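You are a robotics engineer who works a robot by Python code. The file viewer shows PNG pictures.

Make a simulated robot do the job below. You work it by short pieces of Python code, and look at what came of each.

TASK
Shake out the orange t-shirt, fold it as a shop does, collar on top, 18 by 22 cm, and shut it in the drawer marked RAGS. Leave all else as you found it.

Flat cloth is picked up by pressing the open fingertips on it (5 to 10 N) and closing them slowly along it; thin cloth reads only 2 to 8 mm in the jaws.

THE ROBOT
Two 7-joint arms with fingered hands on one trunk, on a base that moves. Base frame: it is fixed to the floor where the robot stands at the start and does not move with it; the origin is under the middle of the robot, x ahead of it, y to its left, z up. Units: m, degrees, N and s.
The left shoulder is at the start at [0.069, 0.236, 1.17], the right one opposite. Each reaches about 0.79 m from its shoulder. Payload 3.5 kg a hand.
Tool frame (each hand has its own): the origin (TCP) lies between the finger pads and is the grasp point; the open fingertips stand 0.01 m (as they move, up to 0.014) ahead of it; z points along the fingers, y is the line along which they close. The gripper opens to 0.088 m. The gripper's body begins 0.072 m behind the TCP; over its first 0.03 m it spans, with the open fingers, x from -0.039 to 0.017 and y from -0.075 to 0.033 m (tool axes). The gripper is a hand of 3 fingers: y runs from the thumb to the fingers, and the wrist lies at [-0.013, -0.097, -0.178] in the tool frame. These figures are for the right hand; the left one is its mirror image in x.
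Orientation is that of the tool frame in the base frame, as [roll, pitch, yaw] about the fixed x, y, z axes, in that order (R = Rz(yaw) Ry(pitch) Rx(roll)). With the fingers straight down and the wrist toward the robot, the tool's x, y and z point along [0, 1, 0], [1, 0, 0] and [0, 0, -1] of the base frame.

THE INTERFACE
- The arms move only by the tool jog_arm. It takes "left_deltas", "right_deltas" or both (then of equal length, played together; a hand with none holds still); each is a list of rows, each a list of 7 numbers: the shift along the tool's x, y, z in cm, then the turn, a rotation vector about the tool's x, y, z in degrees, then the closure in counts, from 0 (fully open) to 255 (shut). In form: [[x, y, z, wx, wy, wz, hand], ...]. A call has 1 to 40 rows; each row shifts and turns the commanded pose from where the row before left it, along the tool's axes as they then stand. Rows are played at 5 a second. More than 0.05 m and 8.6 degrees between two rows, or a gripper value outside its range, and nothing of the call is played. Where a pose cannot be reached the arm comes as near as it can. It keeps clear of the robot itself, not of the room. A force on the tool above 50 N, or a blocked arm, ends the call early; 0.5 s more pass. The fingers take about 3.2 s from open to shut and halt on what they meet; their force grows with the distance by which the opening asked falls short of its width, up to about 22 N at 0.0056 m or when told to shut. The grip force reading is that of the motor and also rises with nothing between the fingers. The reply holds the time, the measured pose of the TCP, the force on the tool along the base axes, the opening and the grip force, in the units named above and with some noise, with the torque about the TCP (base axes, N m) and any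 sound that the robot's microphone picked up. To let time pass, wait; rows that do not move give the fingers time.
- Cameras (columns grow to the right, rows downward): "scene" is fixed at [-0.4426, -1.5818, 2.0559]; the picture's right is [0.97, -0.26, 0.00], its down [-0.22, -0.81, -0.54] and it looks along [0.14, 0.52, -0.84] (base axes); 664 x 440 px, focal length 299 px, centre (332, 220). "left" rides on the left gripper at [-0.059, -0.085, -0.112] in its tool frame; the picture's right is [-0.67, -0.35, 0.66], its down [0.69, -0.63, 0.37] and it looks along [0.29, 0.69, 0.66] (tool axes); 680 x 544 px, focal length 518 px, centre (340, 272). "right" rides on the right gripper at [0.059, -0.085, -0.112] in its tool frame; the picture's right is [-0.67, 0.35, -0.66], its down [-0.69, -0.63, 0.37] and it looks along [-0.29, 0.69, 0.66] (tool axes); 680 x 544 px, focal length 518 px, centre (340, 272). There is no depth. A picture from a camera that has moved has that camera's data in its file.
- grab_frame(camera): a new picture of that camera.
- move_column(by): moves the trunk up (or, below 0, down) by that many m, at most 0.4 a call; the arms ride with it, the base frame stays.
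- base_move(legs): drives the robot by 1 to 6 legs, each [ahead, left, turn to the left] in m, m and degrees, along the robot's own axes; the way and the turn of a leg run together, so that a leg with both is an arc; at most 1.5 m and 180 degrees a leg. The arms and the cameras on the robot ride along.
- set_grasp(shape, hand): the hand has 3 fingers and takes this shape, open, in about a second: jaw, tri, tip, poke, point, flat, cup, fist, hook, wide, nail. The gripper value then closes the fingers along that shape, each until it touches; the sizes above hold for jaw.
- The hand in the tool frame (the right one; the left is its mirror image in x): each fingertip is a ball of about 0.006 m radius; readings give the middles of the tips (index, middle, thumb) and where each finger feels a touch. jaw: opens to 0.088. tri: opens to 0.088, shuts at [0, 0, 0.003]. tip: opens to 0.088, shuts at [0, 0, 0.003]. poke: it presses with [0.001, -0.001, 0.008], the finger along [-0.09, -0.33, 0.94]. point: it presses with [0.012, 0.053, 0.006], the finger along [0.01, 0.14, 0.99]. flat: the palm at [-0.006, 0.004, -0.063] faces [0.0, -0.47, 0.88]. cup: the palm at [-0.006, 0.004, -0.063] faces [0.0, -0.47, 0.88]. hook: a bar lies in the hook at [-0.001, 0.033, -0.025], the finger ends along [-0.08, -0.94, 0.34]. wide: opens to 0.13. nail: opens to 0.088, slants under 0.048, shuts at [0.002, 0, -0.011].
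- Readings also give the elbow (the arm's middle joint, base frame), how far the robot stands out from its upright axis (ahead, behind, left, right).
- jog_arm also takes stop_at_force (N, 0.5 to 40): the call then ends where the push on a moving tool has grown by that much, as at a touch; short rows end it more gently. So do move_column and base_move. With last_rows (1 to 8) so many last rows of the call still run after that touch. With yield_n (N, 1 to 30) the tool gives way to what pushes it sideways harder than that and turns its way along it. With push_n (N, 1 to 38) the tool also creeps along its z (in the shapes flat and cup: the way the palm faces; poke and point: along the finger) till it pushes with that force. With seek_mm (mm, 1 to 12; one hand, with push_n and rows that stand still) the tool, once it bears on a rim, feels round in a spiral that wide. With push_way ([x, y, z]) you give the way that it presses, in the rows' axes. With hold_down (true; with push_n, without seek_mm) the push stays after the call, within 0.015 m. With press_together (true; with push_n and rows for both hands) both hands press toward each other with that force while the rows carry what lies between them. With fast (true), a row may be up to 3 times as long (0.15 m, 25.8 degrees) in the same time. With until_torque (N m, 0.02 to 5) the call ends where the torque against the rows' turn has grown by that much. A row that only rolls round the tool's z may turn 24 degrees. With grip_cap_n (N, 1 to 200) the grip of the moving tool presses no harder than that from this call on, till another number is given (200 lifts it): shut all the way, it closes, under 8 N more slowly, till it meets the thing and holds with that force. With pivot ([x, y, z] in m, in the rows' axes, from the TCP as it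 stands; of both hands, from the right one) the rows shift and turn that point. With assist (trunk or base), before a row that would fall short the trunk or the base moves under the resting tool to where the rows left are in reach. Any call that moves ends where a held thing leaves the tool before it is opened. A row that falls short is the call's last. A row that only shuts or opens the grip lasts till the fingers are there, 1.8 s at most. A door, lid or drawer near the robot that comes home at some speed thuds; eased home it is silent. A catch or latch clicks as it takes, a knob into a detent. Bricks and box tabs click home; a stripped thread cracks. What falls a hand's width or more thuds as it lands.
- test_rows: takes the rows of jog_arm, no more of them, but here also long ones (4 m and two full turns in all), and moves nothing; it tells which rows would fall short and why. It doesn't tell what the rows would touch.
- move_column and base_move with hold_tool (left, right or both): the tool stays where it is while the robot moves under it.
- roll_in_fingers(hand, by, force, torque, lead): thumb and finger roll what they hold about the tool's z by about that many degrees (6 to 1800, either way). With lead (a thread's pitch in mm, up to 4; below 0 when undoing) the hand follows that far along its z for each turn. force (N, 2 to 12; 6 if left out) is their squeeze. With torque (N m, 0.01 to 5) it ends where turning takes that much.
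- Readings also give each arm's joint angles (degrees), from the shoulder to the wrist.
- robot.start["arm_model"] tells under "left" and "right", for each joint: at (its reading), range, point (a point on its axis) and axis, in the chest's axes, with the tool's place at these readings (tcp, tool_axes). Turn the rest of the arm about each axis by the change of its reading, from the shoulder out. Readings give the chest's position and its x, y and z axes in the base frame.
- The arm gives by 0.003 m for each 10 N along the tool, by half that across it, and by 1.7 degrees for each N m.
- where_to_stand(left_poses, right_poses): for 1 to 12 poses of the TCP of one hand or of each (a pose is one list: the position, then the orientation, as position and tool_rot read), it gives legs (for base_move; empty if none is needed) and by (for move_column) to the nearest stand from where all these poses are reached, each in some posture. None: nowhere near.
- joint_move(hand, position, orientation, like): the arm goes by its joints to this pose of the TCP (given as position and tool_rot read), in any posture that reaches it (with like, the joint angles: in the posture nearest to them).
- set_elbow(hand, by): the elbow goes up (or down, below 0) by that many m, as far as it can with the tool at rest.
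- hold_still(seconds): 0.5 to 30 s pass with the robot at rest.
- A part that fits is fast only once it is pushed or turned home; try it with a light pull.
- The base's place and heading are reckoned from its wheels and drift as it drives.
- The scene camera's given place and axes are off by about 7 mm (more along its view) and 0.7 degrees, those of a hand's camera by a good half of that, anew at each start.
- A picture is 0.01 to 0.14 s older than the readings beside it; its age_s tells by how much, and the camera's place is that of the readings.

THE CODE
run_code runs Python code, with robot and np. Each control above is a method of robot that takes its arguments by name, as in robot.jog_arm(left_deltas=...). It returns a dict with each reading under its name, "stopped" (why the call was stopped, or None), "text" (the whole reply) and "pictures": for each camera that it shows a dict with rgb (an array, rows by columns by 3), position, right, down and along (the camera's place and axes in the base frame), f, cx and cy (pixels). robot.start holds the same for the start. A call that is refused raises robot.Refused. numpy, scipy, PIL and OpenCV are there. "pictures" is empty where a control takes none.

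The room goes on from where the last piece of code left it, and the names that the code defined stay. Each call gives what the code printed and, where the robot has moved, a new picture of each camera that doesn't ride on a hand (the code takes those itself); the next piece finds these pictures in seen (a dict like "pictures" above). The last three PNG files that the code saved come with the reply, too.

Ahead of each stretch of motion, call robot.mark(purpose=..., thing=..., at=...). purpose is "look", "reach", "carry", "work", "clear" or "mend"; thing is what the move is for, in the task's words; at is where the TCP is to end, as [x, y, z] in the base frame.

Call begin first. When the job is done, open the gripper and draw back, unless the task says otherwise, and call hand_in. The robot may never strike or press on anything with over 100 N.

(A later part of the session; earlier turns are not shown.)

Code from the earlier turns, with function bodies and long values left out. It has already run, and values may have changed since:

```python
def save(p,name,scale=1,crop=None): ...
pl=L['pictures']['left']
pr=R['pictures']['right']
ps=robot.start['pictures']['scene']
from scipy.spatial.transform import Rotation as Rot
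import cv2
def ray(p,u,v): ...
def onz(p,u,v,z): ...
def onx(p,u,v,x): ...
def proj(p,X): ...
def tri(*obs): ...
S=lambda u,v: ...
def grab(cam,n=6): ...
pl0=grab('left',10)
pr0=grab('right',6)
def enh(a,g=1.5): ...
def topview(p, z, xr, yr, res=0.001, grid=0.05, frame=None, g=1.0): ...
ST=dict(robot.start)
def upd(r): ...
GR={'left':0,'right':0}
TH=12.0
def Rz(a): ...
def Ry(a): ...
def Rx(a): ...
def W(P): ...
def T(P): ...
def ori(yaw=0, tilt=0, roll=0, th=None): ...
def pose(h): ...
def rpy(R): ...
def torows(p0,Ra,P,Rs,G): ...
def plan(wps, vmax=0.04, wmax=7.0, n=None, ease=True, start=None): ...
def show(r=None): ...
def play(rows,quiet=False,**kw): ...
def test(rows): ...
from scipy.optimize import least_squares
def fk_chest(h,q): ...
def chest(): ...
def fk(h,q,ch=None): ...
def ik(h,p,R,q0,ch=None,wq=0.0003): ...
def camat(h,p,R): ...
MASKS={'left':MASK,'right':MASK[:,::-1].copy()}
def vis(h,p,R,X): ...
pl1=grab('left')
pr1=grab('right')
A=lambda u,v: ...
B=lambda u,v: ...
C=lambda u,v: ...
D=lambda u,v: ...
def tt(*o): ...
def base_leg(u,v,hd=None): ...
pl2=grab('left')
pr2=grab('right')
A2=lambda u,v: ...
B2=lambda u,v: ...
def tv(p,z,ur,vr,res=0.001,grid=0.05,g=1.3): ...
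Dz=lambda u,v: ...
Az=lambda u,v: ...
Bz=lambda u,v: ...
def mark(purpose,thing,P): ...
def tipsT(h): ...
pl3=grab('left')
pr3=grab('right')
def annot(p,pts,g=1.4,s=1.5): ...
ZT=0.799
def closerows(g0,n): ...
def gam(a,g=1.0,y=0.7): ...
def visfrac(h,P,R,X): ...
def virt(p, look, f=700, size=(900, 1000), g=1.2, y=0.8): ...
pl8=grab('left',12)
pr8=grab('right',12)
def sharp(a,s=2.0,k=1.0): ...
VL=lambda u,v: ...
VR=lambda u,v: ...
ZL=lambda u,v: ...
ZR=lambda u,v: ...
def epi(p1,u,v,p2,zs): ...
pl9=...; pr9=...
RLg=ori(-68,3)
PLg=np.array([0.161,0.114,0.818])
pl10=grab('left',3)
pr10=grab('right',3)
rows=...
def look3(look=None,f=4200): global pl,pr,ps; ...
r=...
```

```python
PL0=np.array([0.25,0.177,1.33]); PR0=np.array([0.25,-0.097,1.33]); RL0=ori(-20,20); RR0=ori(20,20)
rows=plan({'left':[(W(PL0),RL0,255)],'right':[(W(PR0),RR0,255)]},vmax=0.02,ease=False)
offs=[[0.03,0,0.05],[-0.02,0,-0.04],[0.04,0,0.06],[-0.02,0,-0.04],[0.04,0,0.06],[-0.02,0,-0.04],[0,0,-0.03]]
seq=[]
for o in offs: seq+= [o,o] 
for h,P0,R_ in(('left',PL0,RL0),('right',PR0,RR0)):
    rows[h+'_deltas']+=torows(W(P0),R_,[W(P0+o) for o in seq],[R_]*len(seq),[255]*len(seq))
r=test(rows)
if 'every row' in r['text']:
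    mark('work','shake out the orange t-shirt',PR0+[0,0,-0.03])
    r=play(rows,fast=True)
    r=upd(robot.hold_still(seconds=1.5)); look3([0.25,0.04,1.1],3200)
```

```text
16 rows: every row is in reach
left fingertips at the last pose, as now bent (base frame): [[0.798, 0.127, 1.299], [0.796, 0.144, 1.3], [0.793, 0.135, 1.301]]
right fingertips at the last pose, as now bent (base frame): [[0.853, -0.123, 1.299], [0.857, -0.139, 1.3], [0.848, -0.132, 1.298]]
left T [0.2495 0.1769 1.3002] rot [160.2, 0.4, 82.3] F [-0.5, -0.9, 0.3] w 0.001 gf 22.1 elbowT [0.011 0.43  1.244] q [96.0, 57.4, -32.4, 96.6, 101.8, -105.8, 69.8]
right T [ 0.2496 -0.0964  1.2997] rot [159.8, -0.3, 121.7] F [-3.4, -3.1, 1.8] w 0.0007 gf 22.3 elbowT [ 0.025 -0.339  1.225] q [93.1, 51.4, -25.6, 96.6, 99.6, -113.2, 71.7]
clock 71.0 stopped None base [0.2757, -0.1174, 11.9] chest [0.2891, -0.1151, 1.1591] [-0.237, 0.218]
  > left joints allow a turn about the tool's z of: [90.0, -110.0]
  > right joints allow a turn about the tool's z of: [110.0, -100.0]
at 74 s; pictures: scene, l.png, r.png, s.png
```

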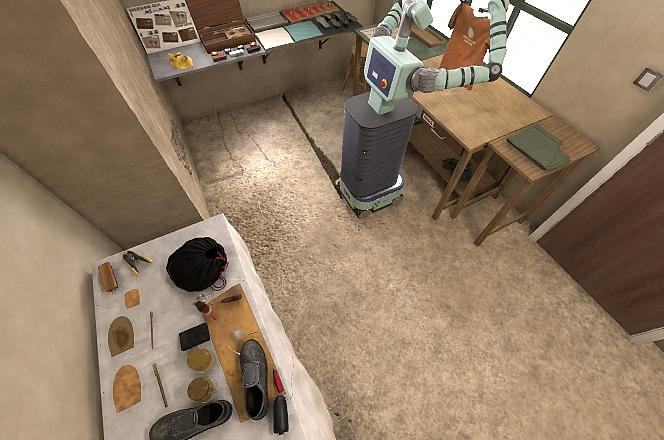

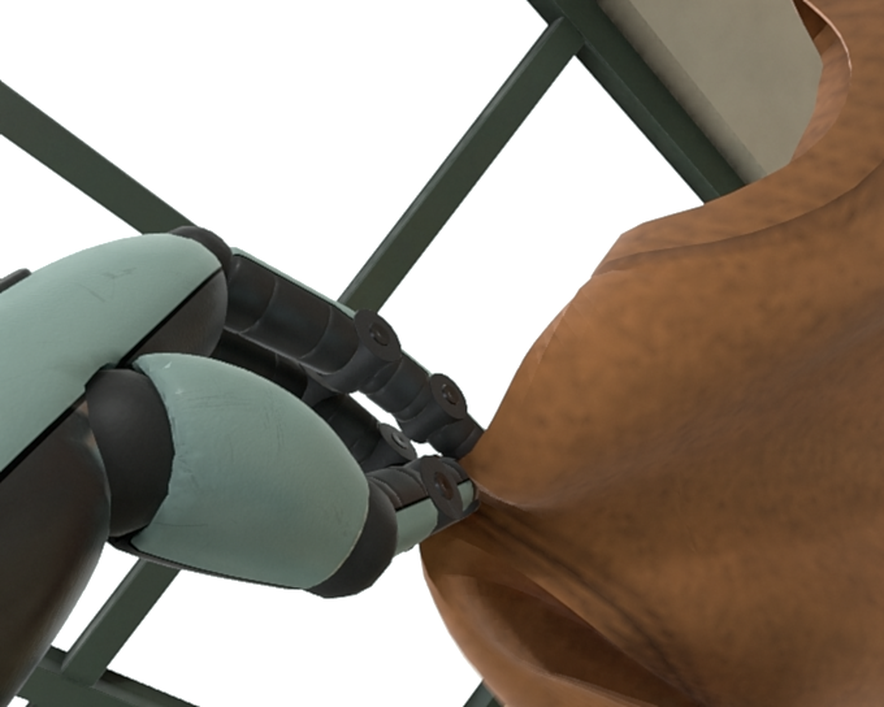

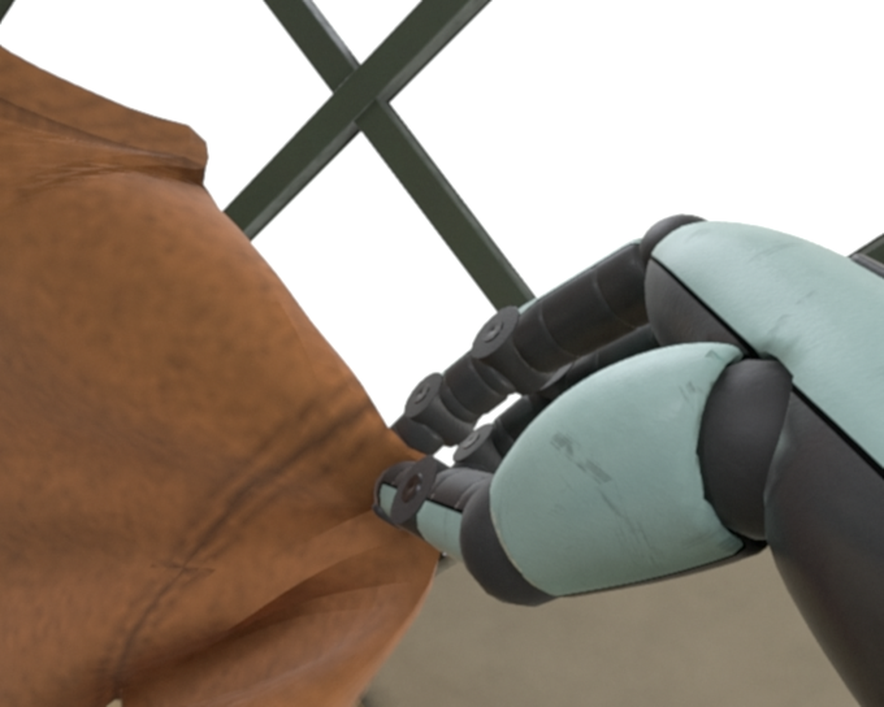

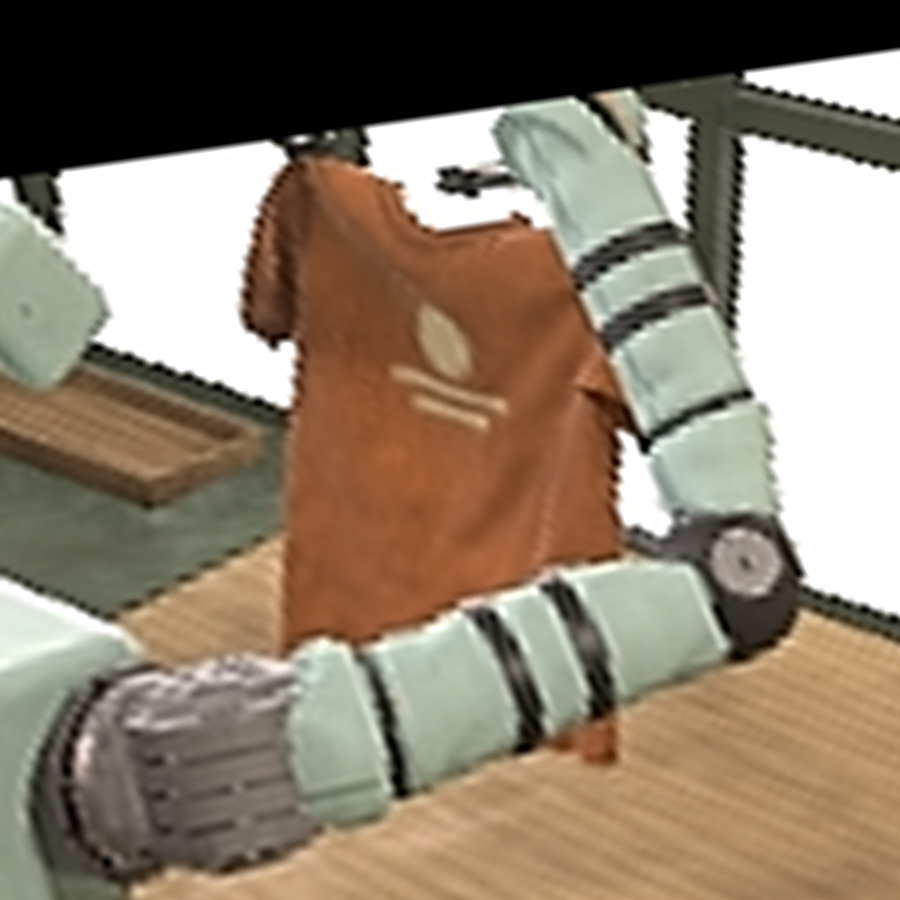

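```python
vs=virt(ps,[0.25,0.04,1.1],3200,(900,900),1.0,1.0)
def onu(p,u,v,uu):
    o,d=ray(p,u,v); o=T(o); d=d@Rz(TH); return (o+d*(uu-o[0])/d[0]).round(3)
for q in [(310,160),(615,765),(283,640),(297,350),(612,440),(270,345),(245,310),(400,185),(525,215)]: print(q,onu(vs,*q,0.25))
im=np.ascontiguousarray(cv2.resize(ps['rgb'].astype(np.uint8)[60:230,320:470],None,fx=6,fy=6,interpolation=cv2.INTER_CUBIC))
bx=T([*ST['robot x, y, heading'][:2],0])
for z,hw,c in((0.93,0.17,(0,255,255)),(0.3,0.17,(0,255,0)),(0.15,0.23,(255,0,0))):
    P=W(bx+np.array([[hw,hw,z],[hw,-hw,z],[-hw,-hw,z],[-hw,hw,z]])); uv=(proj(ps,P)-[320,60])*6
    cv2.polylines(im,[uv.astype(np.int32)],True,c,1,cv2.LINE_AA)
save(im,'s.png')
```

```text
(310, 160) [0.25  0.166 1.286]
(615, 765) [ 0.25  -0.109  0.901]
(283, 640) [0.25  0.204 0.892]
(297, 350) [0.25  0.183 1.137]
(612, 440) [ 0.25  -0.1    1.149]
(270, 345) [0.25  0.209 1.134]
(245, 310) [0.25  0.233 1.155]
(400, 185) [0.25  0.084 1.287]
(525, 215) [ 0.25  -0.024  1.292]
at 74 s; pictures: s.png
```

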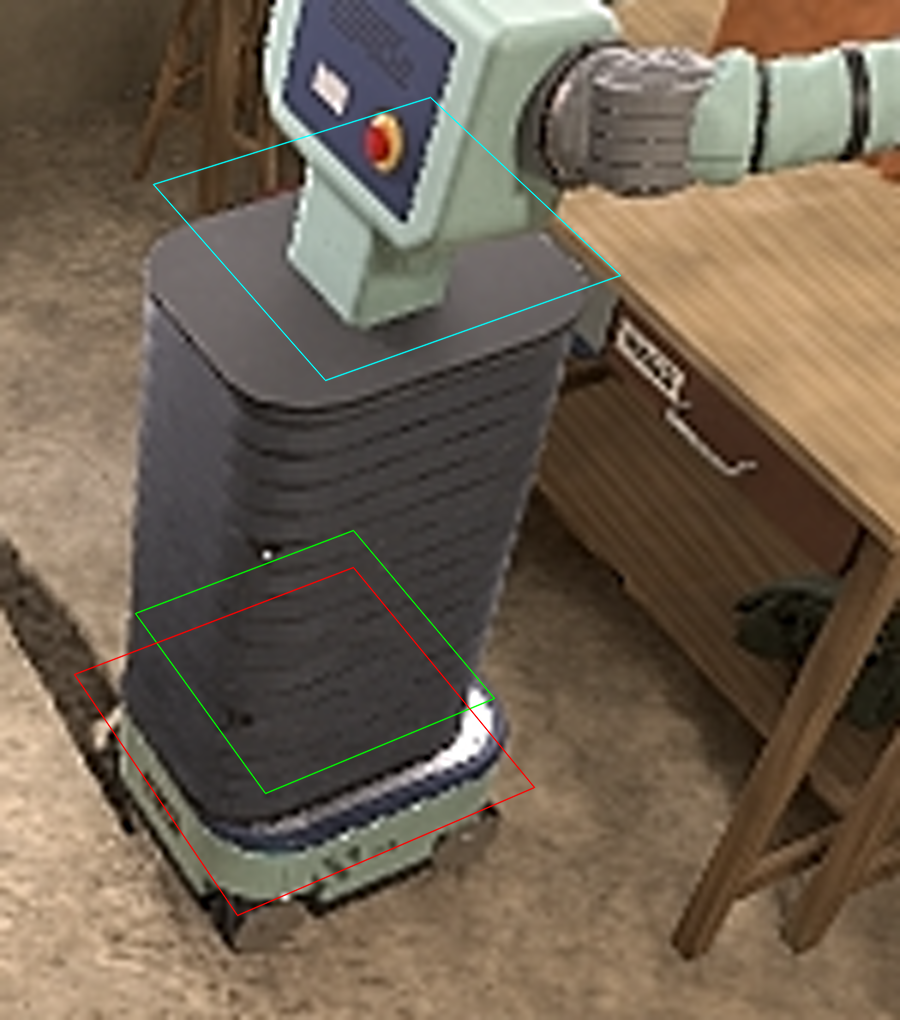

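```python
def laywps(du,vc,hw=0.137):
    K=[(0.50,1.26,40,20),(0.49,1.205,40,20),(0.38,1.085,32,20),(0.22,0.93,18,20),(0.11,0.838,8,18),(0.065,0.818,4,15)]
    return {'left':[(W([u+du,vc+hw,z]),ori(-y,t),255) for u,z,t,y in K],'right':[(W([u+du,vc-hw,z]),ori(y,t),255) for u,z,t,y in K]}
du=-0.058; vc=0.0375
rows=plan(laywps(du,vc),vmax=0.04); r=test(rows)
def longrows(h,seq):
    p,R=pose(h); return torows(p,R,[W(s[0]) for s in seq],[s[1] for s in seq],[255]*len(seq))
for (yl,yr,tr_,un,uf) in [(-85,45,10,0.10,0.455),(-85,60,15,0.16,0.44),(-70,30,10,0.10,0.455)]:
    Ls=[([0.15+du,vc+0.1,0.95],ori(-40)),([un+du,vc-0.15,0.87],ori(yl)),([un+du,vc-0.15,0.81],ori(yl)),([un+du,vc-0.09,0.87],ori(yl)),([un+du,vc-0.03,0.82],ori(yl))]
    Rs=[([0.3+du,vc-0.2,0.95],ori(30)),([uf+du,vc-0.155,0.87],ori(yr,tr_)),([uf+du,vc-0.155,0.81],ori(yr,tr_)),([uf+du,vc-0.09,0.87],ori(yr,tr_)),([uf+du,vc-0.03,0.82],ori(yr,tr_))]
    r=robot.test_rows(left_deltas=longrows('left',Ls),right_deltas=longrows('right',Rs)); print(yl,yr,un,uf,r['text'].split('left fingertips')[0])
```

```text
27 rows: every row is in reach
left fingertips at the last pose, as now bent (base frame): [[0.562, 0.076, 0.815], [0.559, 0.093, 0.817], [0.557, 0.084, 0.818]]
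right fingertips at the last pose, as now bent (base frame): [[0.616, -0.18, 0.816], [0.62, -0.196, 0.818], [0.61, -0.188, 0.817]]
-85 45 0.1 0.455 right hand would fall short: row 5 (row 5: the arm is stretched; short by 0.01 m and 0.0 degrees; the last pose is in reach with the trunk moved by -0.1 m; with assist the robot looks for a place from which the rows are in reach)

-85 60 0.16 0.44 right hand would fall short: row 3, 5 (row 3: the arm is stretched; short by 0.03 m and 0.0 degrees; the last pose is in reach with the trunk moved by -0.1 m; with assist the robot looks for a place from which the rows are in reach)

-70 30 0.1 0.455 every row is in reach
at 75 s; pictures: scene
```

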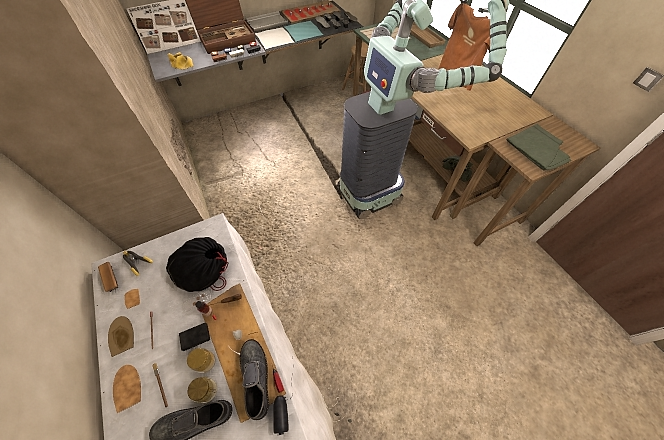

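```python
VC=-0.13
leg=base_leg(-0.25,VC); print(leg)
mark('carry','orange t-shirt',[0.308,VC-0.137,1.30])
r=upd(robot.base_move(legs=[leg])); print(r['stopped'],T([*ST['robot x, y, heading'][:2],0]),ST['robot x, y, heading'])
wp=laywps(0,VC)
mark('work','lay out the orange t-shirt',[0.065,VC-0.137,0.818])
r=play(plan({h:wp[h][:1] for h in wp},vmax=0.025),quiet=True)
rows=plan({h:wp[h][1:] for h in wp},vmax=0.035); r=test(rows)
if 'every row' in r['text']:
    r=play(rows); look3([0.25,VC,0.8],3200)
```

```text
[0.0584, -0.1675, 0.1]
None [-0.24749477 -0.13172137  0.        ] [0.3703, -0.2703, 11.9]
22 rows: every row is in reach
left fingertips at the last pose, as now bent (base frame): [[0.652, -0.079, 0.816], [0.65, -0.062, 0.818], [0.648, -0.071, 0.819]]
right fingertips at the last pose, as now bent (base frame): [[0.708, -0.327, 0.815], [0.711, -0.343, 0.817], [0.702, -0.335, 0.817]]
left T [0.0636 0.0064 0.819 ] rot [176.2, 0.4, 86.9] F [1.3, 0.1, 0.1] w 0.0007 gf 22.4 elbowT [-0.219  0.244  0.885] q [-1.9, 29.4, -33.6, 143.9, 29.4, -98.8, 61.0]
right T [ 0.065  -0.2641  0.8182] rot [176.1, 0.1, 117.2] F [-2.6, -0.8, 3.6] w 0.0007 gf 22.0 elbowT [-0.177 -0.542  0.906] q [6.4, 38.5, -41.9, 143.6, 30.2, -99.6, 74.1]
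clock 85.4 stopped None base [0.3702, -0.2701, 11.9] chest [0.38, -0.2666, 1.159] [-0.236, 0.219]
  > left joints allow a turn about the tool's z of: [310.0, -50.0]
  > right joints allow a turn about the tool's z of: [60.0, -310.0]
at 86 s; pictures: scene, l.png, r.png, s.png
```

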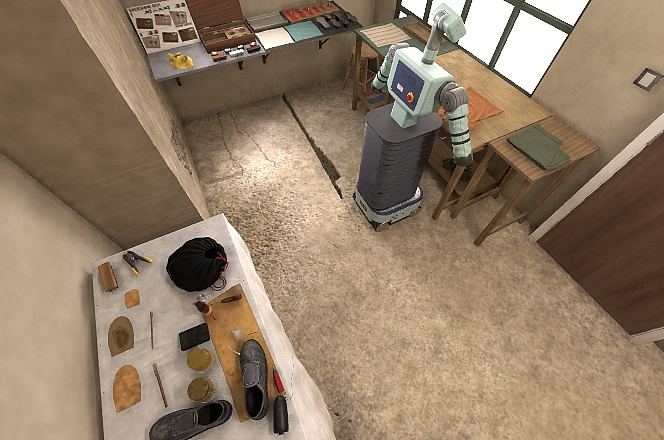

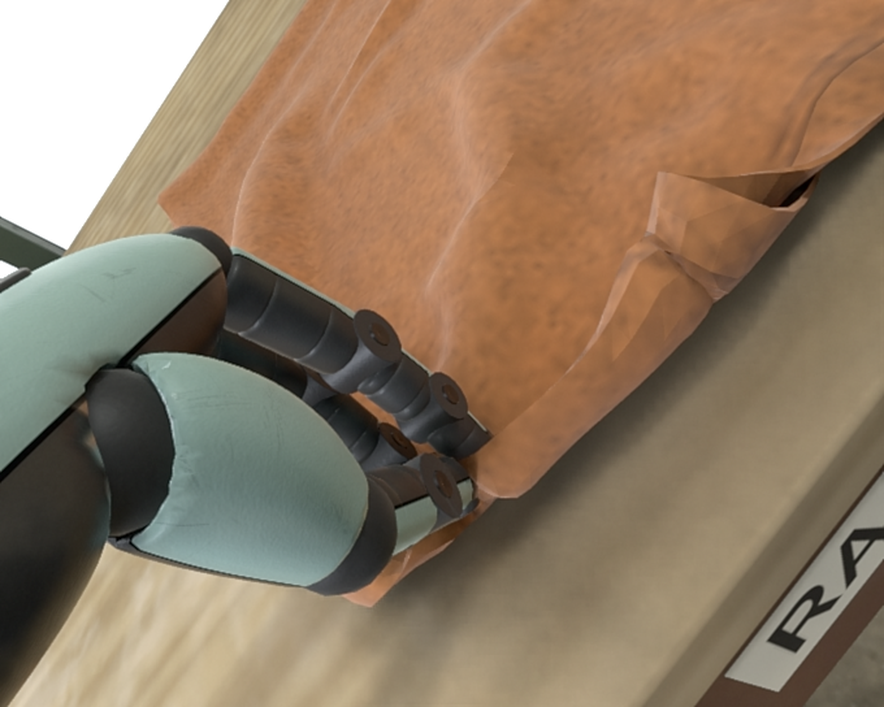

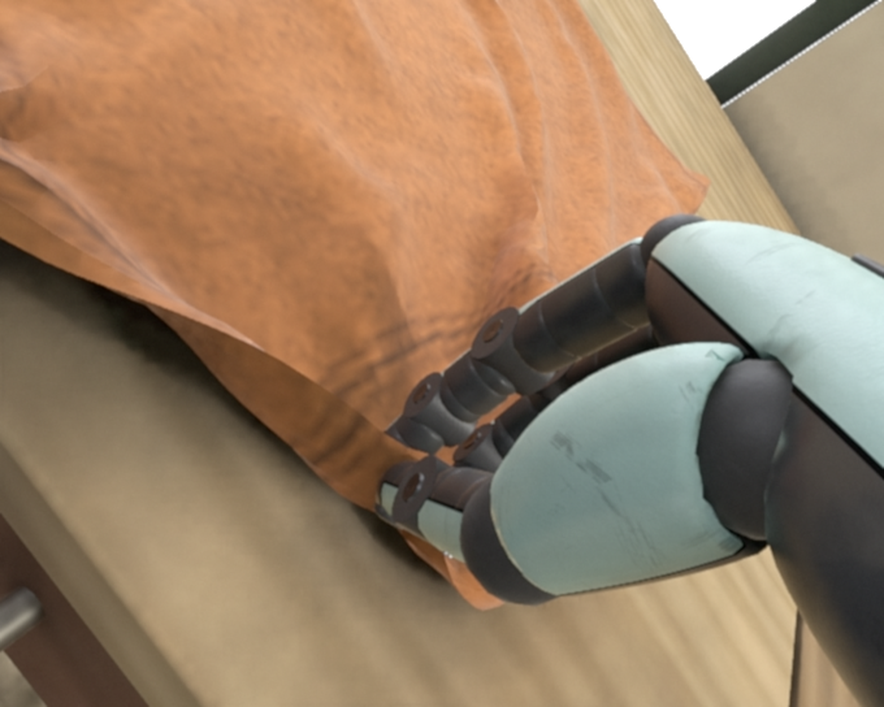

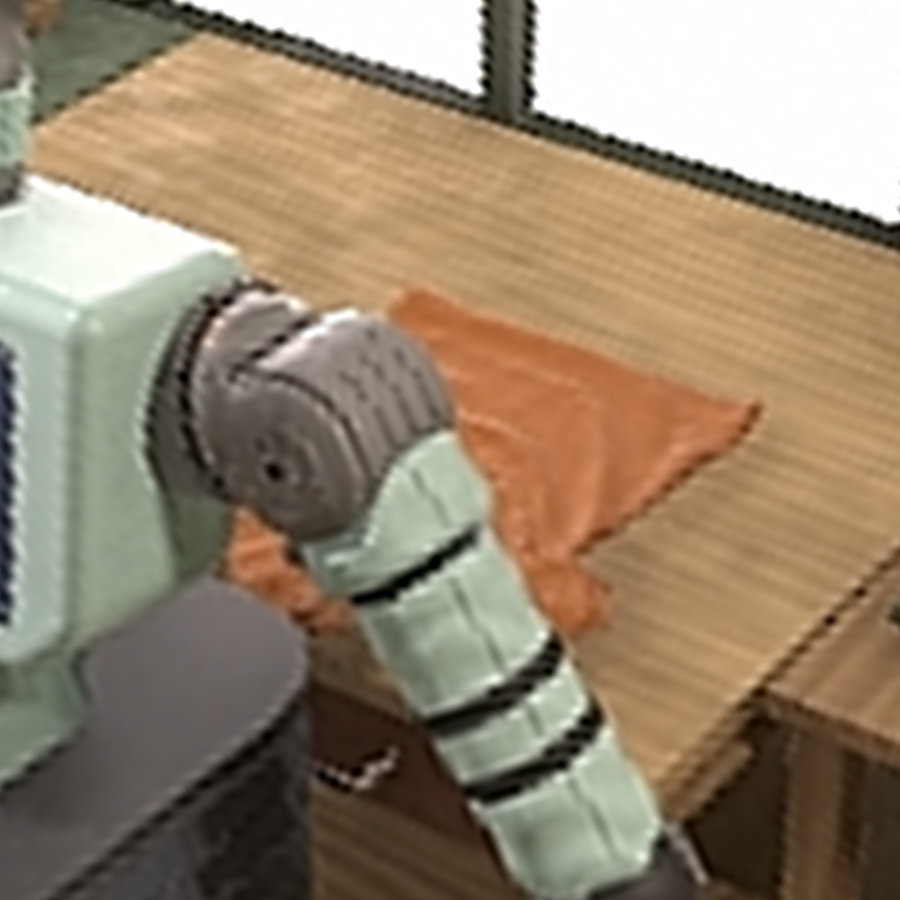

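```python
def viewsearch(h,X,Ps,yaws,tilts,rolls=(0,),top=6):
    res=[]
    for P in Ps:
        for y in yaws:
            for t in tilts:
                for ro in rolls: res.append((round(float(visfrac(h,P,ori(y,t,ro),X)),2),P,y,t,ro))
    res.sort(key=lambda a:-a[0])
    for a in res[:top]: print(a,ik(h,W(a[1]),ori(*a[2:]),np.array([80,60,-40,126,110,-103,78.])))
    return res
X=np.array([[u,VC+v,0.805] for u in np.linspace(0.03,0.48,10) for v in np.linspace(-0.25 if u<0.25 else -0.16,0.06,7)])
res=viewsearch('right',X,[[u,VC+v,z] for u in(0.06,0.12,0.18) for v in(-0.12,-0.18,-0.24) for z in(1.05,1.12)],(0,15,30,45),(-25,-15,-5),top=10)
```

```text
(0.96, [0.06, -0.37, 1.12], 30, -15, 0) (array([ 73.9, 101.5, -32.1, 139.4, 141.5, -96. ,  63. ]), 0.0, 0.0, array([ 0.602, -0.747,  1.259]))
(0.93, [0.06, -0.25, 1.12], 15, -25, 0) (array([ 105.4,   68.1,  -59.5,  132.7,  145.6, -112.6,  112.4]), 0.0, 0.0, array([ 0.731, -0.621,  1.282]))
(0.93, [0.06, -0.25, 1.12], 15, -15, 0) (array([ 104. ,   70.4,  -55.3,  139.7,  137.3, -110.3,  116. ]), 0.0, 0.0, array([ 0.725, -0.632,  1.28 ]))
(0.93, [0.06, -0.31, 1.12], 30, -25, 0) (array([  92.9,   79.1,  -48. ,  134.6,  148.7, -114.1,   88.3]), 0.0, 0.0, array([ 0.7  , -0.678,  1.254]))
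(0.91, [0.06, -0.31, 1.12], 15, -15, 0) (array([  92.8,   84.2,  -45.3,  142.2,  139.9, -109.4,  103.4]), 0.0, 0.0, array([ 0.68 , -0.695,  1.261]))
(0.91, [0.06, -0.37, 1.12], 45, -5, 0) (array([  39.9,   76.3,   13.4,  139.5,  146. , -118.3,   63.4]), 0.0, 0.0, array([ 0.646, -0.738,  1.13 ]))
(0.91, [0.12, -0.31, 1.12], 30, -25, 0) (array([  91.4,   73.5,  -50.5,  122.7,  144.2, -117.4,   82.2]), 0.0, 0.0, array([ 0.721, -0.658,  1.241]))
(0.9, [0.12, -0.25, 1.12], 15, -25, 0) (array([ 101.7,   64.6,  -60.2,  121.1,  141.6, -115.8,  104.6]), 0.0, 0.0, array([ 0.744, -0.608,  1.265]))
(0.89, [0.06, -0.25, 1.12], 0, -15, 0) (array([ 111.3,   69.9,  -62.8,  139.9,  139.2, -112.2,  132.8]), 0.0, 0.0, array([ 0.72 , -0.623,  1.303]))
(0.89, [0.06, -0.31, 1.12], 30, -15, 0) (array([  85.7,   83.7,  -38.4,  140.7,  140.2, -106.5,   85.4]), 0.0, 0.0, array([ 0.682, -0.7  ,  1.244]))
at 86 s; pictures: none, as the robot has not moved
```

```python
def sym(K,vc=None):
    vc=VC if vc is None else vc
    return {'left':[(W([u,vc+v,z]),ori(-y,t),g) for u,v,z,y,t,g in K],'right':[(W([u,vc-v,z]),ori(y,t),g) for u,v,z,y,t,g in K]}
rows=plan(sym([(0.062,0.138,0.823,15,2,185),(0.062,0.14,0.87,18,-6,160),(0.09,0.17,0.98,22,-14,160),(0.10,0.19,1.09,26,-20,160)]),vmax=0.04)
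r=test(rows)
if 'every row' in r['text']:
    mark('clear','orange t-shirt',[0.10,VC-0.19,1.09])
    r=play(rows)
    pl=grab('left'); pr=grab('right')
    save(np.hstack([tv(p,0.806,(0.0,0.56),(VC-0.3,VC+0.3),0.0008,g=g) for p,g in((pl,1.35),(pr,1.1))]),'t.png')
    save(gam(pl['rgb'],1.3,0.9),'l.png',1.5); save(gam(pr['rgb'],1.1,0.9),'r.png',1.5)
```

```text
14 rows: left hand would fall short: row 6, 7, 8, 9, 10, 11, 12, 13, 14 (row 6: joint 4 at its end (1 is at the shoulder); short by 0.014 m and 3.0 degrees; another posture of the arm reaches the last pose; with assist the robot looks for a place from which the rows are in reach)
right hand would fall short: row 6, 7, 8, 9, 10, 11, 12, 13, 14 (row 6: joint 4 at its end (1 is at the shoulder); short by 0.014 m and 3.0 degrees; another posture of the arm reaches the last pose; with assist the robot looks for a place from which the rows are in reach)
left fingertips at the last pose, as now bent (base frame): [[0.672, -0.021, 1.085], [0.674, -0.004, 1.088], [0.671, -0.012, 1.09]]
right fingertips at the last pose, as now bent (base frame): [[0.75, -0.376, 1.084], [0.757, -0.391, 1.088], [0.748, -0.384, 1.09]]
at 86 s; pictures: scene
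```

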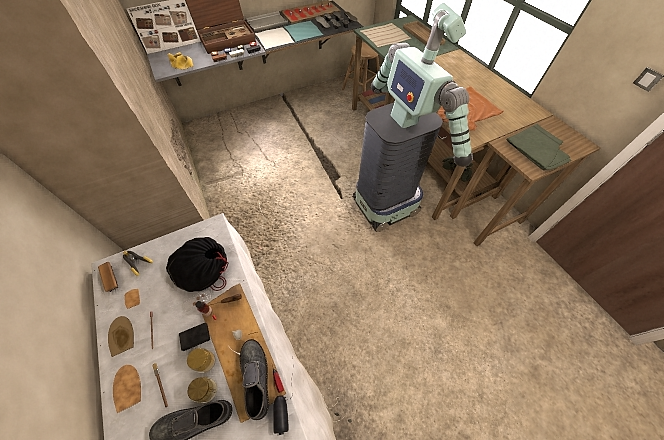

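```python
def first_ok(cands,**kw):
    for i,c in enumerate(cands):
        rows=plan(c,**kw); t=robot.test_rows(**{k:v[:40] for k,v in rows.items()})['text']
        print(i,len(next(iter(rows.values()))),t.split('left fingertips')[0].split('right fingertips')[0][:330])
        if 'every row' in t: return rows
cands=[sym([(0.063,0.138,0.823,17,0,185),(0.07,0.14,0.865,28,-14,160),(u-0.01,0.15,0.97,y,-22,160),(u,0.18,1.09,y-4,-24,160)]) for u,y in((0.10,34),(0.12,34),(0.14,36),(0.16,38))]
rows=first_ok(cands,vmax=0.04)
def overview(z=0.806,ur=(0.0,0.56),hw=0.3,res=0.0008,raw=True,n=6):
    global pl,pr
    pl=grab('left',n); pr=grab('right',n)
    save(np.hstack([tv(p,z,ur,(VC-hw,VC+hw),res,g=g) for p,g in((pl,1.35),(pr,1.1))]),'t.png')
    if raw: save(gam(pl['rgb'],1.3,0.9),'l.png',1.5); save(gam(pr['rgb'],1.1,0.9),'r.png',1.5)
if rows:
    mark('clear','orange t-shirt',[0.12,VC-0.18,1.09])
    r=play(rows); overview()
```

```text
0 15 every row is in reach

left T [0.099 0.049 1.09 ] rot [-156.1, -0.4, 71.9] F [-0.7, -0.4, -1.2] w 0.0308 gf 0.0 elbowT [0.033 0.322 1.173] q [74.4, 66.2, -31.7, 131.0, 147.2, -133.3, 99.4]
right T [ 0.0988 -0.3124  1.0898] rot [-156.2, -0.1, 131.9] F [-0.5, -1.0, -0.9] w 0.0325 gf 0.0 elbowT [ 0.029 -0.586  1.173] q [74.0, 66.5, -31.5, 130.8, 146.7, -132.3, 98.1]
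clock 89.7 stopped None base [0.3702, -0.2701, 11.9] chest [0.3813, -0.2665, 1.1595] [-0.236, 0.219]
  > left joints allow a turn about the tool's z of: [50.0, -100.0]
  > right joints allow a turn about the tool's z of: [100.0, -50.0]
at 90 s; pictures: scene, t.png, l.png, r.png
```

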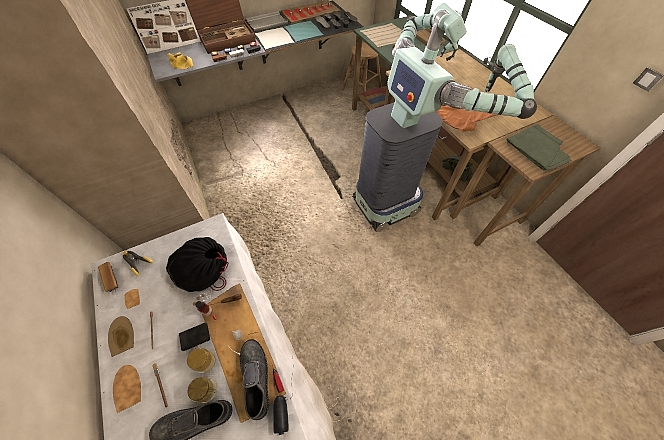

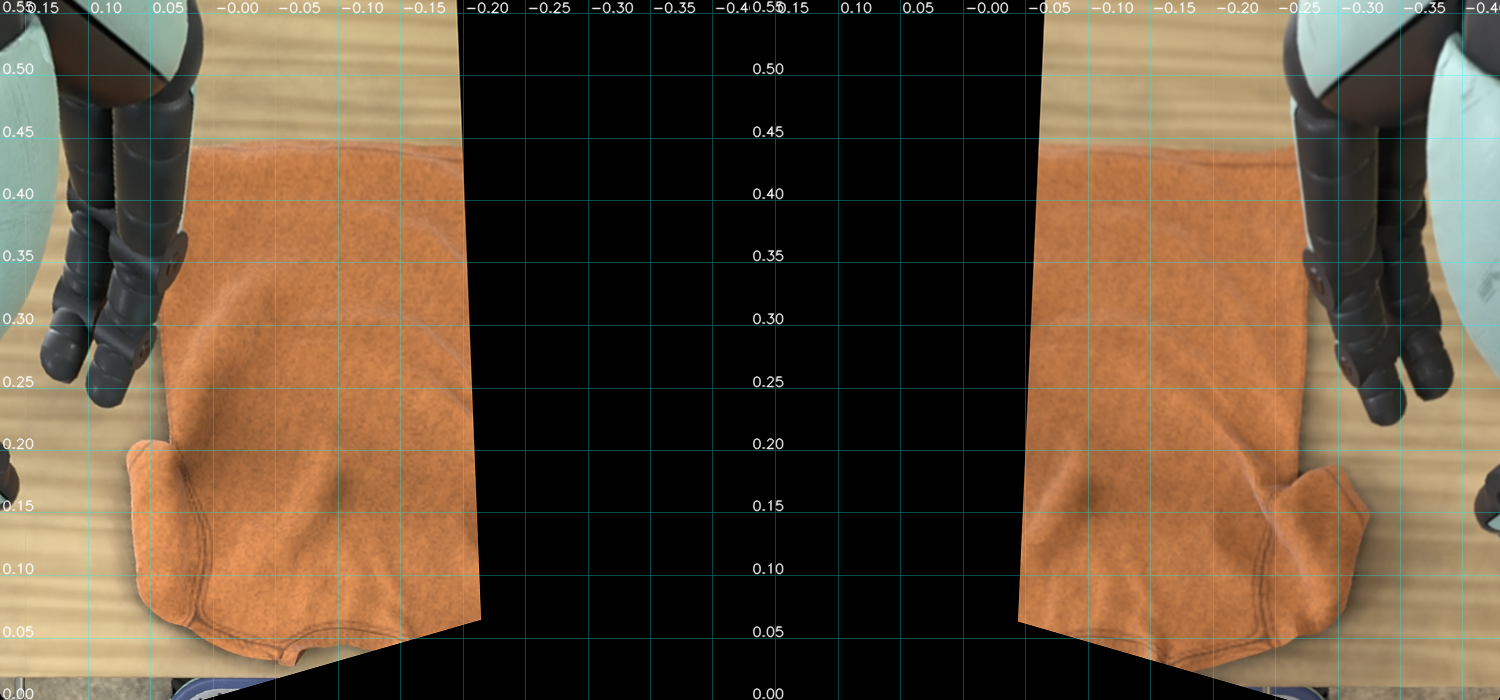

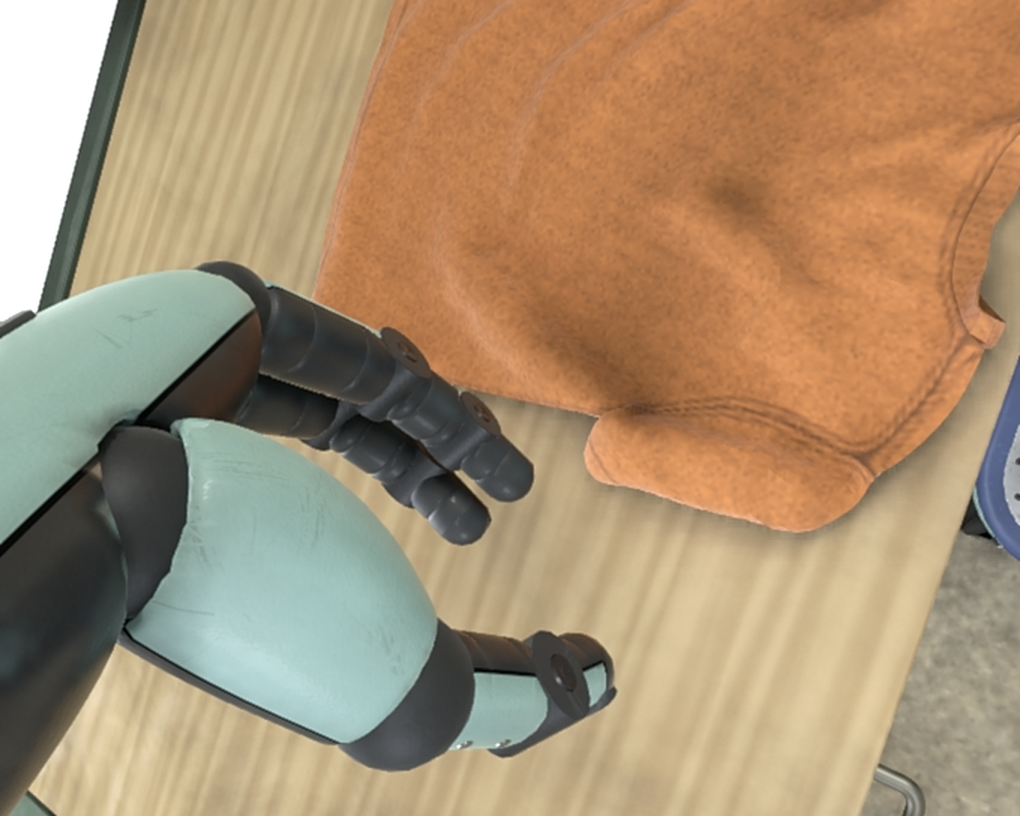

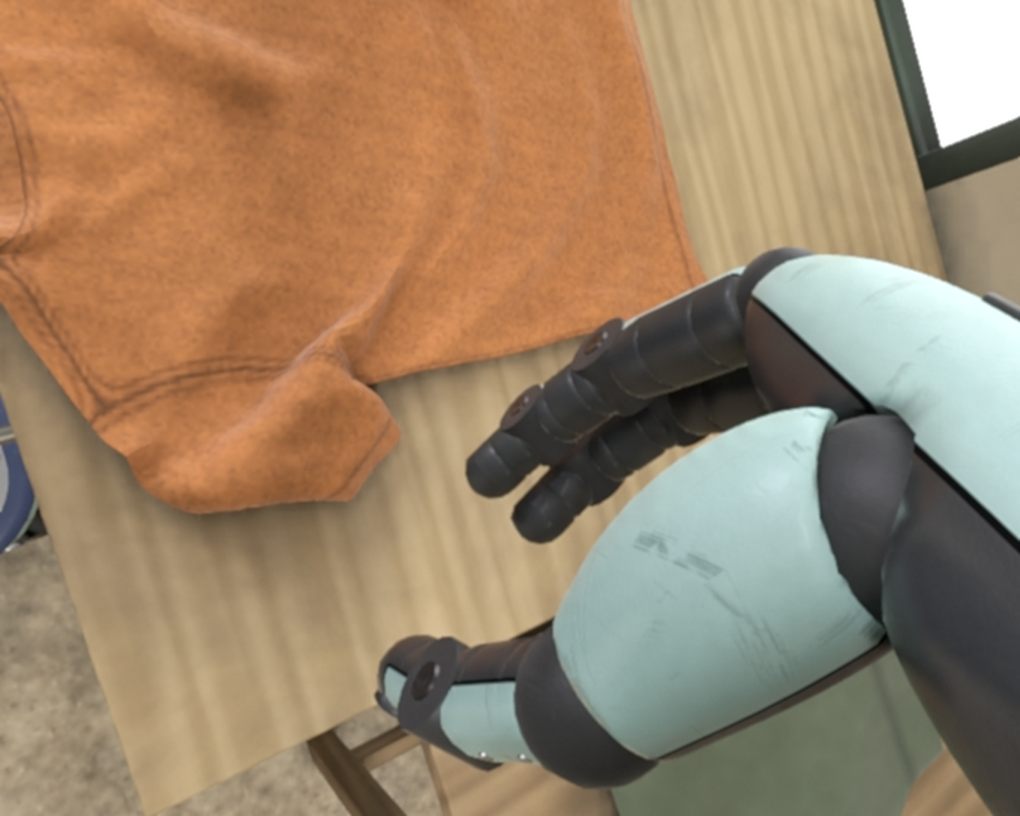

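```python
plF,prF=pl,pr
for p in (pl0,pl1,pl2,pl3,pl8,pl9,plF): p['h']='left'
for p in (pr0,pr1,pr2,pr3,pr8,pr9,prF): p['h']='right'
sift=cv2.SIFT_create(contrastThreshold=0.006,edgeThreshold=12)
def feats(p,z,ur,vr,res):
    im=tv(p,z,ur,vr,res,grid=0,g=1.2); m=tv(dict(p,rgb=np.repeat((1-cv2.dilate(MASKS[p['h']],np.ones((61,61))))[...,None]*200,3,2)),z,ur,vr,res,grid=0,g=1)[...,0]>190
    m=cv2.erode(m.astype(np.uint8),np.ones((15,15)))
    g=cv2.cvtColor(im,cv2.COLOR_RGB2GRAY); g=cv2.createCLAHE(3,(6,6)).apply(g)
    k,d=sift.detectAndCompute(g,m); xy=np.array([q.pt for q in k]); P=np.c_[ur[1]-xy[:,1]*res,vr[1]-xy[:,0]*res,np.full(len(xy),z)]
    return P,proj(p,W(P)),d
def matches(a,b,z=0.805,ur=(0,0.7),vr=(-0.45,0.45),res=0.0008,rad=0.035):
    Pa,ua,da=feats(a,z,ur,vr,res); Pb,ub,db=feats(b,z,ur,vr,res); out=[]
    for i in range(len(Pa)):
        c=np.where(np.linalg.norm(Pb-Pa[i],axis=1)<rad)[0]
        if len(c)<3: continue
        dd=np.linalg.norm(db[c]-da[i],axis=1); o=np.argsort(dd)
        if dd[o[0]]<0.7*dd[o[1]] and dd[o[0]]<230:
            X,e=tri((a,*ua[i]),(b,*ub[c[o[0]]]))
            if e[0]<0.006 and 0.66<X[2]<0.88: out.append((ua[i],ub[c[o[0]]],X))
    return out
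pairs=[(plF,prF),(pl8,pr8),(pl2,pr2),(pl1,pr1),(pl0,pl1),(pl0,pr1),(pl1,pr0),(pl2,pr3),(pr2,pr3),(pl2,pl3),(pl0,pr0)]
MM=[]
for a,b in pairs:
    m=matches(a,b); MM.append(m); print(len(m),np.round(np.percentile([x[2][2] for x in m],[10,50,90]),3) if m else '')
```

```text
577 [0.8   0.803 0.806]
64 [0.793 0.797 0.834]
138 [0.789 0.795 0.812]
84 [0.789 0.795 0.83 ]
151 [0.806 0.809 0.815]
95 [0.785 0.796 0.854]
194 [0.796 0.798 0.8  ]
61 [0.787 0.797 0.808]
168 [0.802 0.805 0.862]
40 [0.788 0.796 0.841]
8 [0.796 0.797 0.798]
at 90 s; pictures: none, as the robot has not moved
```

```python
def corr(p,x=None):
    x=CAL[p['h']] if x is None else x
    B=np.array([p['right'],p['down'],p['along']]).T; B2=B@Rot.from_rotvec(np.radians(x[:3])).as_matrix()
    return dict(p,position=np.array(p['position'])+B@x[3:]/1000,right=B2[:,0],down=B2[:,1],along=B2[:,2])
def rays(p,uv):
    d=np.array(p['along'])+np.outer((uv[:,0]-p['cx'])/p['f'],p['right'])+np.outer((uv[:,1]-p['cy'])/p['f'],p['down'])
    return np.array(p['position']),d/np.linalg.norm(d,axis=1)[:,None]
def orange(p,uv):
    im=cv2.blur(p['rgb'].astype(np.float32),(3,3)); m=((im[...,0]/(im[...,1]+1))>1.38).astype(np.uint8); m=cv2.dilate(m,np.ones((25,25)))
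    return m[uv[:,1].astype(int).clip(0,543),uv[:,0].astype(int).clip(0,679)]>0
DATA=[]
for (a,b),m in zip(pairs,MM):
    if len(m)<5: continue
    ua=np.array([x[0] for x in m]);ub=np.array([x[1] for x in m]);X=np.array([x[2] for x in m])
    tb=~orange(a,ua)&~orange(b,ub)&(abs(X[:,2]-0.799)<0.02)&(T(X)[:,0]>0.035)
    DATA.append((a,b,ua,ub,tb))
def resid(x,sep=False):
    C={'left':x[:6],'right':x[6:]}; R_=[]
    for a,b,ua,ub,tb in DATA:
        oa,da=rays(corr(a,C[a['h']]),ua); ob,db=rays(corr(b,C[b['h']]),ub)
        n=np.cross(da,db); n/=np.linalg.norm(n,axis=1)[:,None]; e=n@(oa-ob)
        pa=oa+da*((ZT-oa[2])/da[:,2])[:,None]; pb=ob+db*((ZT-ob[2])/db[:,2])[:,None]
        w=min(1,np.sqrt(60/len(ua)))
        R_.append(np.r_[e[~tb],(pa-pb)[tb,:2].ravel()*0.7]*1000*(1 if sep else w))
    if sep: return [round(float(np.median(abs(r))),2) for r in R_]
    return np.r_[np.concatenate(R_),x/np.array([.4,.4,.4,4,4,4]*2)]
print(resid(np.zeros(12),True))
s=least_squares(resid,np.zeros(12),loss='soft_l1',f_scale=0.7); print(s.x.round(2),resid(s.x,True))
CAL={'left':s.x[:6],'right':s.x[6:]}
_grab=grab
def grab(cam,n=6):
    p=_grab(cam,n)
    if cam!='scene': p['h']=cam; p=corr(p)
    return p
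plF=corr(plF); prF=corr(prF)
def mosaic(a,b,z,ur,vr,res=0.0006,grid=0.05,vsplit=None):
    ia=tv(a,z,ur,vr,res,grid,1.35); ib=tv(b,z,ur,vr,res,grid,1.1); c=int((vr[1]-(VC if vsplit is None else vsplit))/res); ia[:,c:]=ib[:,c:]; return ia
save(mosaic(plF,prF,0.804,(0,0.5),(-0.38,0.14),0.0005,vsplit=-0.116),'t.png')
vsF=tv(grab('scene',8),0.804,(0,0.5),(-0.38,0.14),0.0007,g=1.0); save(vsF,'s.png')
```

```text
[4.2, 3.38, 3.86, 4.6, 4.16, 5.66, 1.06, 2.61, 1.52, 1.71, 3.38]
[ 0.06  0.3  -0.19  3.92 -1.36 -0.22 -0.09 -0.13 -0.03 -0.8  -1.26  6.61] [0.59, 0.48, 0.45, 0.48, 0.44, 0.5, 0.44, 0.51, 0.31, 0.72, 0.19]
at 90 s; pictures: t.png, s.png
```

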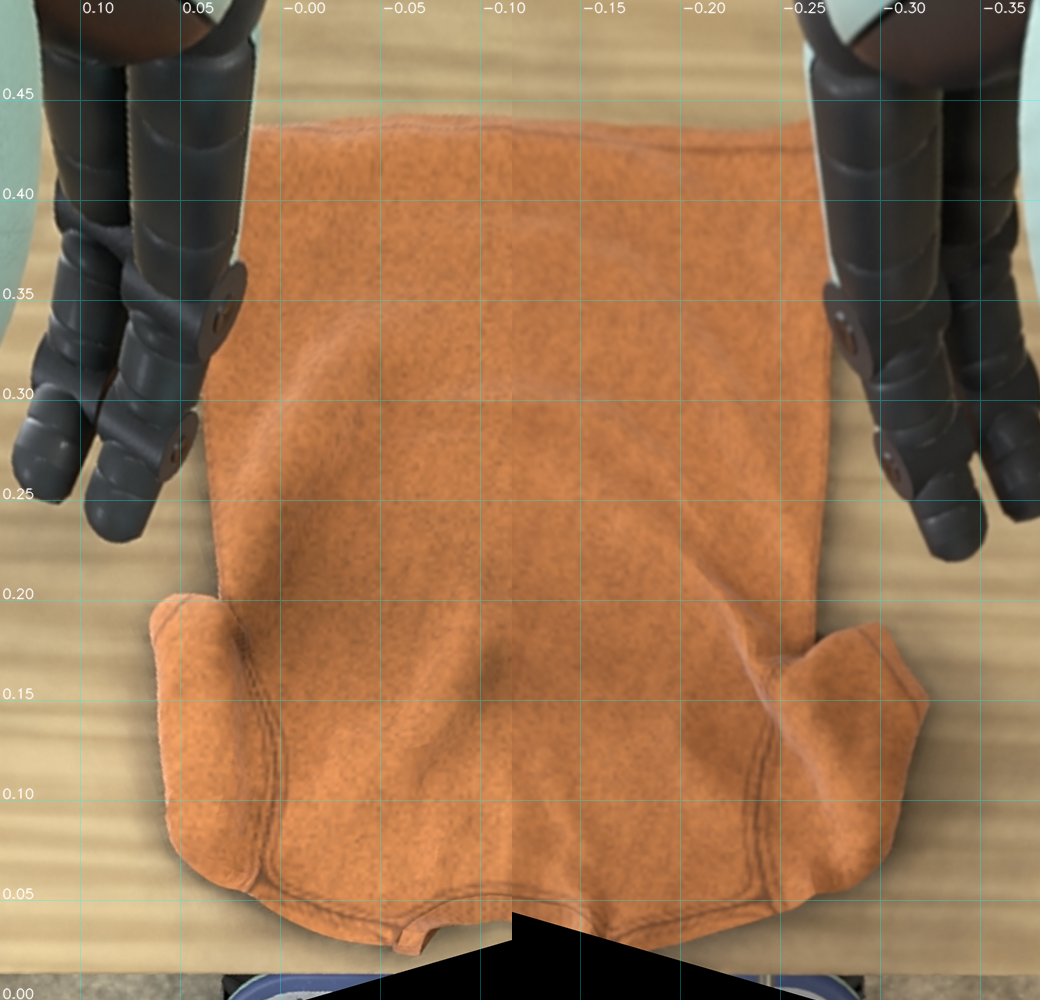

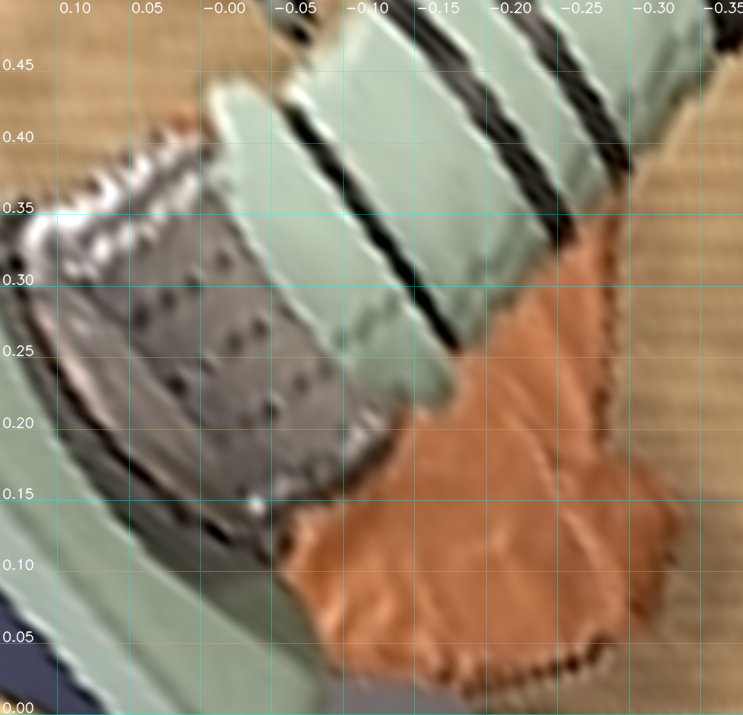

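```python
VC=-0.118
def hd(a): return np.array([np.cos(np.radians(a)),np.sin(np.radians(a)),0])
def foldpath(P0,x1,side,zend,hfrac=0.55,u1=None,xf=0.085):
    # arc from the pinch P0 over the fold line to x1 (distance from the centre line); side=-1 right, +1 left
    x0=(P0[1]-VC)*side; u1=P0[0] if u1 is None else u1; H=(x0-x1)*hfrac; out=[]
    for a in (25,55,90,125,155,180):
        s=(1-np.cos(np.radians(a)))/2
        out.append(np.array([P0[0]+(u1-P0[0])*s,VC+side*(x0+(x1-x0)*s),P0[2]+(zend-P0[2])*s+H*np.sin(np.radians(a))]))
    return out
Pn=np.array([0.09,-0.298,0.812]); Rn=ori(-92); Pf=np.array([0.408,-0.281,0.812]); Rf=ori(65)
app={'left':[(W([0.11,-0.10,1.0]),ori(-58,-12),160),(W(Pn+[0,0.02,0.09]),ori(-87,-2),160),(W(Pn+[0,0,0.04]),Rn,160)],
     'right':[(W([0.29,-0.32,1.02]),ori(45,-12),160),(W(Pf+[-0.015,0,0.09]),ori(62,-2),160),(W(Pf+[0,0,0.04]),Rf,160)]}
rows=first_ok([app],vmax=0.04)
Ls=[(T(w[0]),w[1]) for w in app['left']]+[(Pn,Rn)]+[(p,Rn) for p in foldpath(Pn+[0,0.015,0],0.02,-1,0.825,0.45)]
Rs=[(T(w[0]),w[1]) for w in app['right']]+[(Pf,Rf)]+[(p,Rf) for p in foldpath(Pf+0.015*hd(65),0.037,-1,0.82,0.45)]
print(robot.test_rows(left_deltas=longrows('left',Ls),right_deltas=longrows('right',Rs))['text'])
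```

```text
0 14 every row is in reach

right hand would fall short: row 9, 10 (row 9: the arm is stretched; short by 0.006 m and 0.0 degrees; the last pose is in reach with the trunk moved by -0.1 m; with assist the robot looks for a place from which the rows are in reach)
left fingertips at the last pose, as now bent (base frame): [[0.702, -0.229, 0.822], [0.716, -0.226, 0.822], [0.699, -0.184, 0.822]]
right fingertips at the last pose, as now bent (base frame): [[1.024, -0.133, 0.817], [1.038, -0.137, 0.817], [1.019, -0.178, 0.818]]
at 90 s; pictures: scene
```

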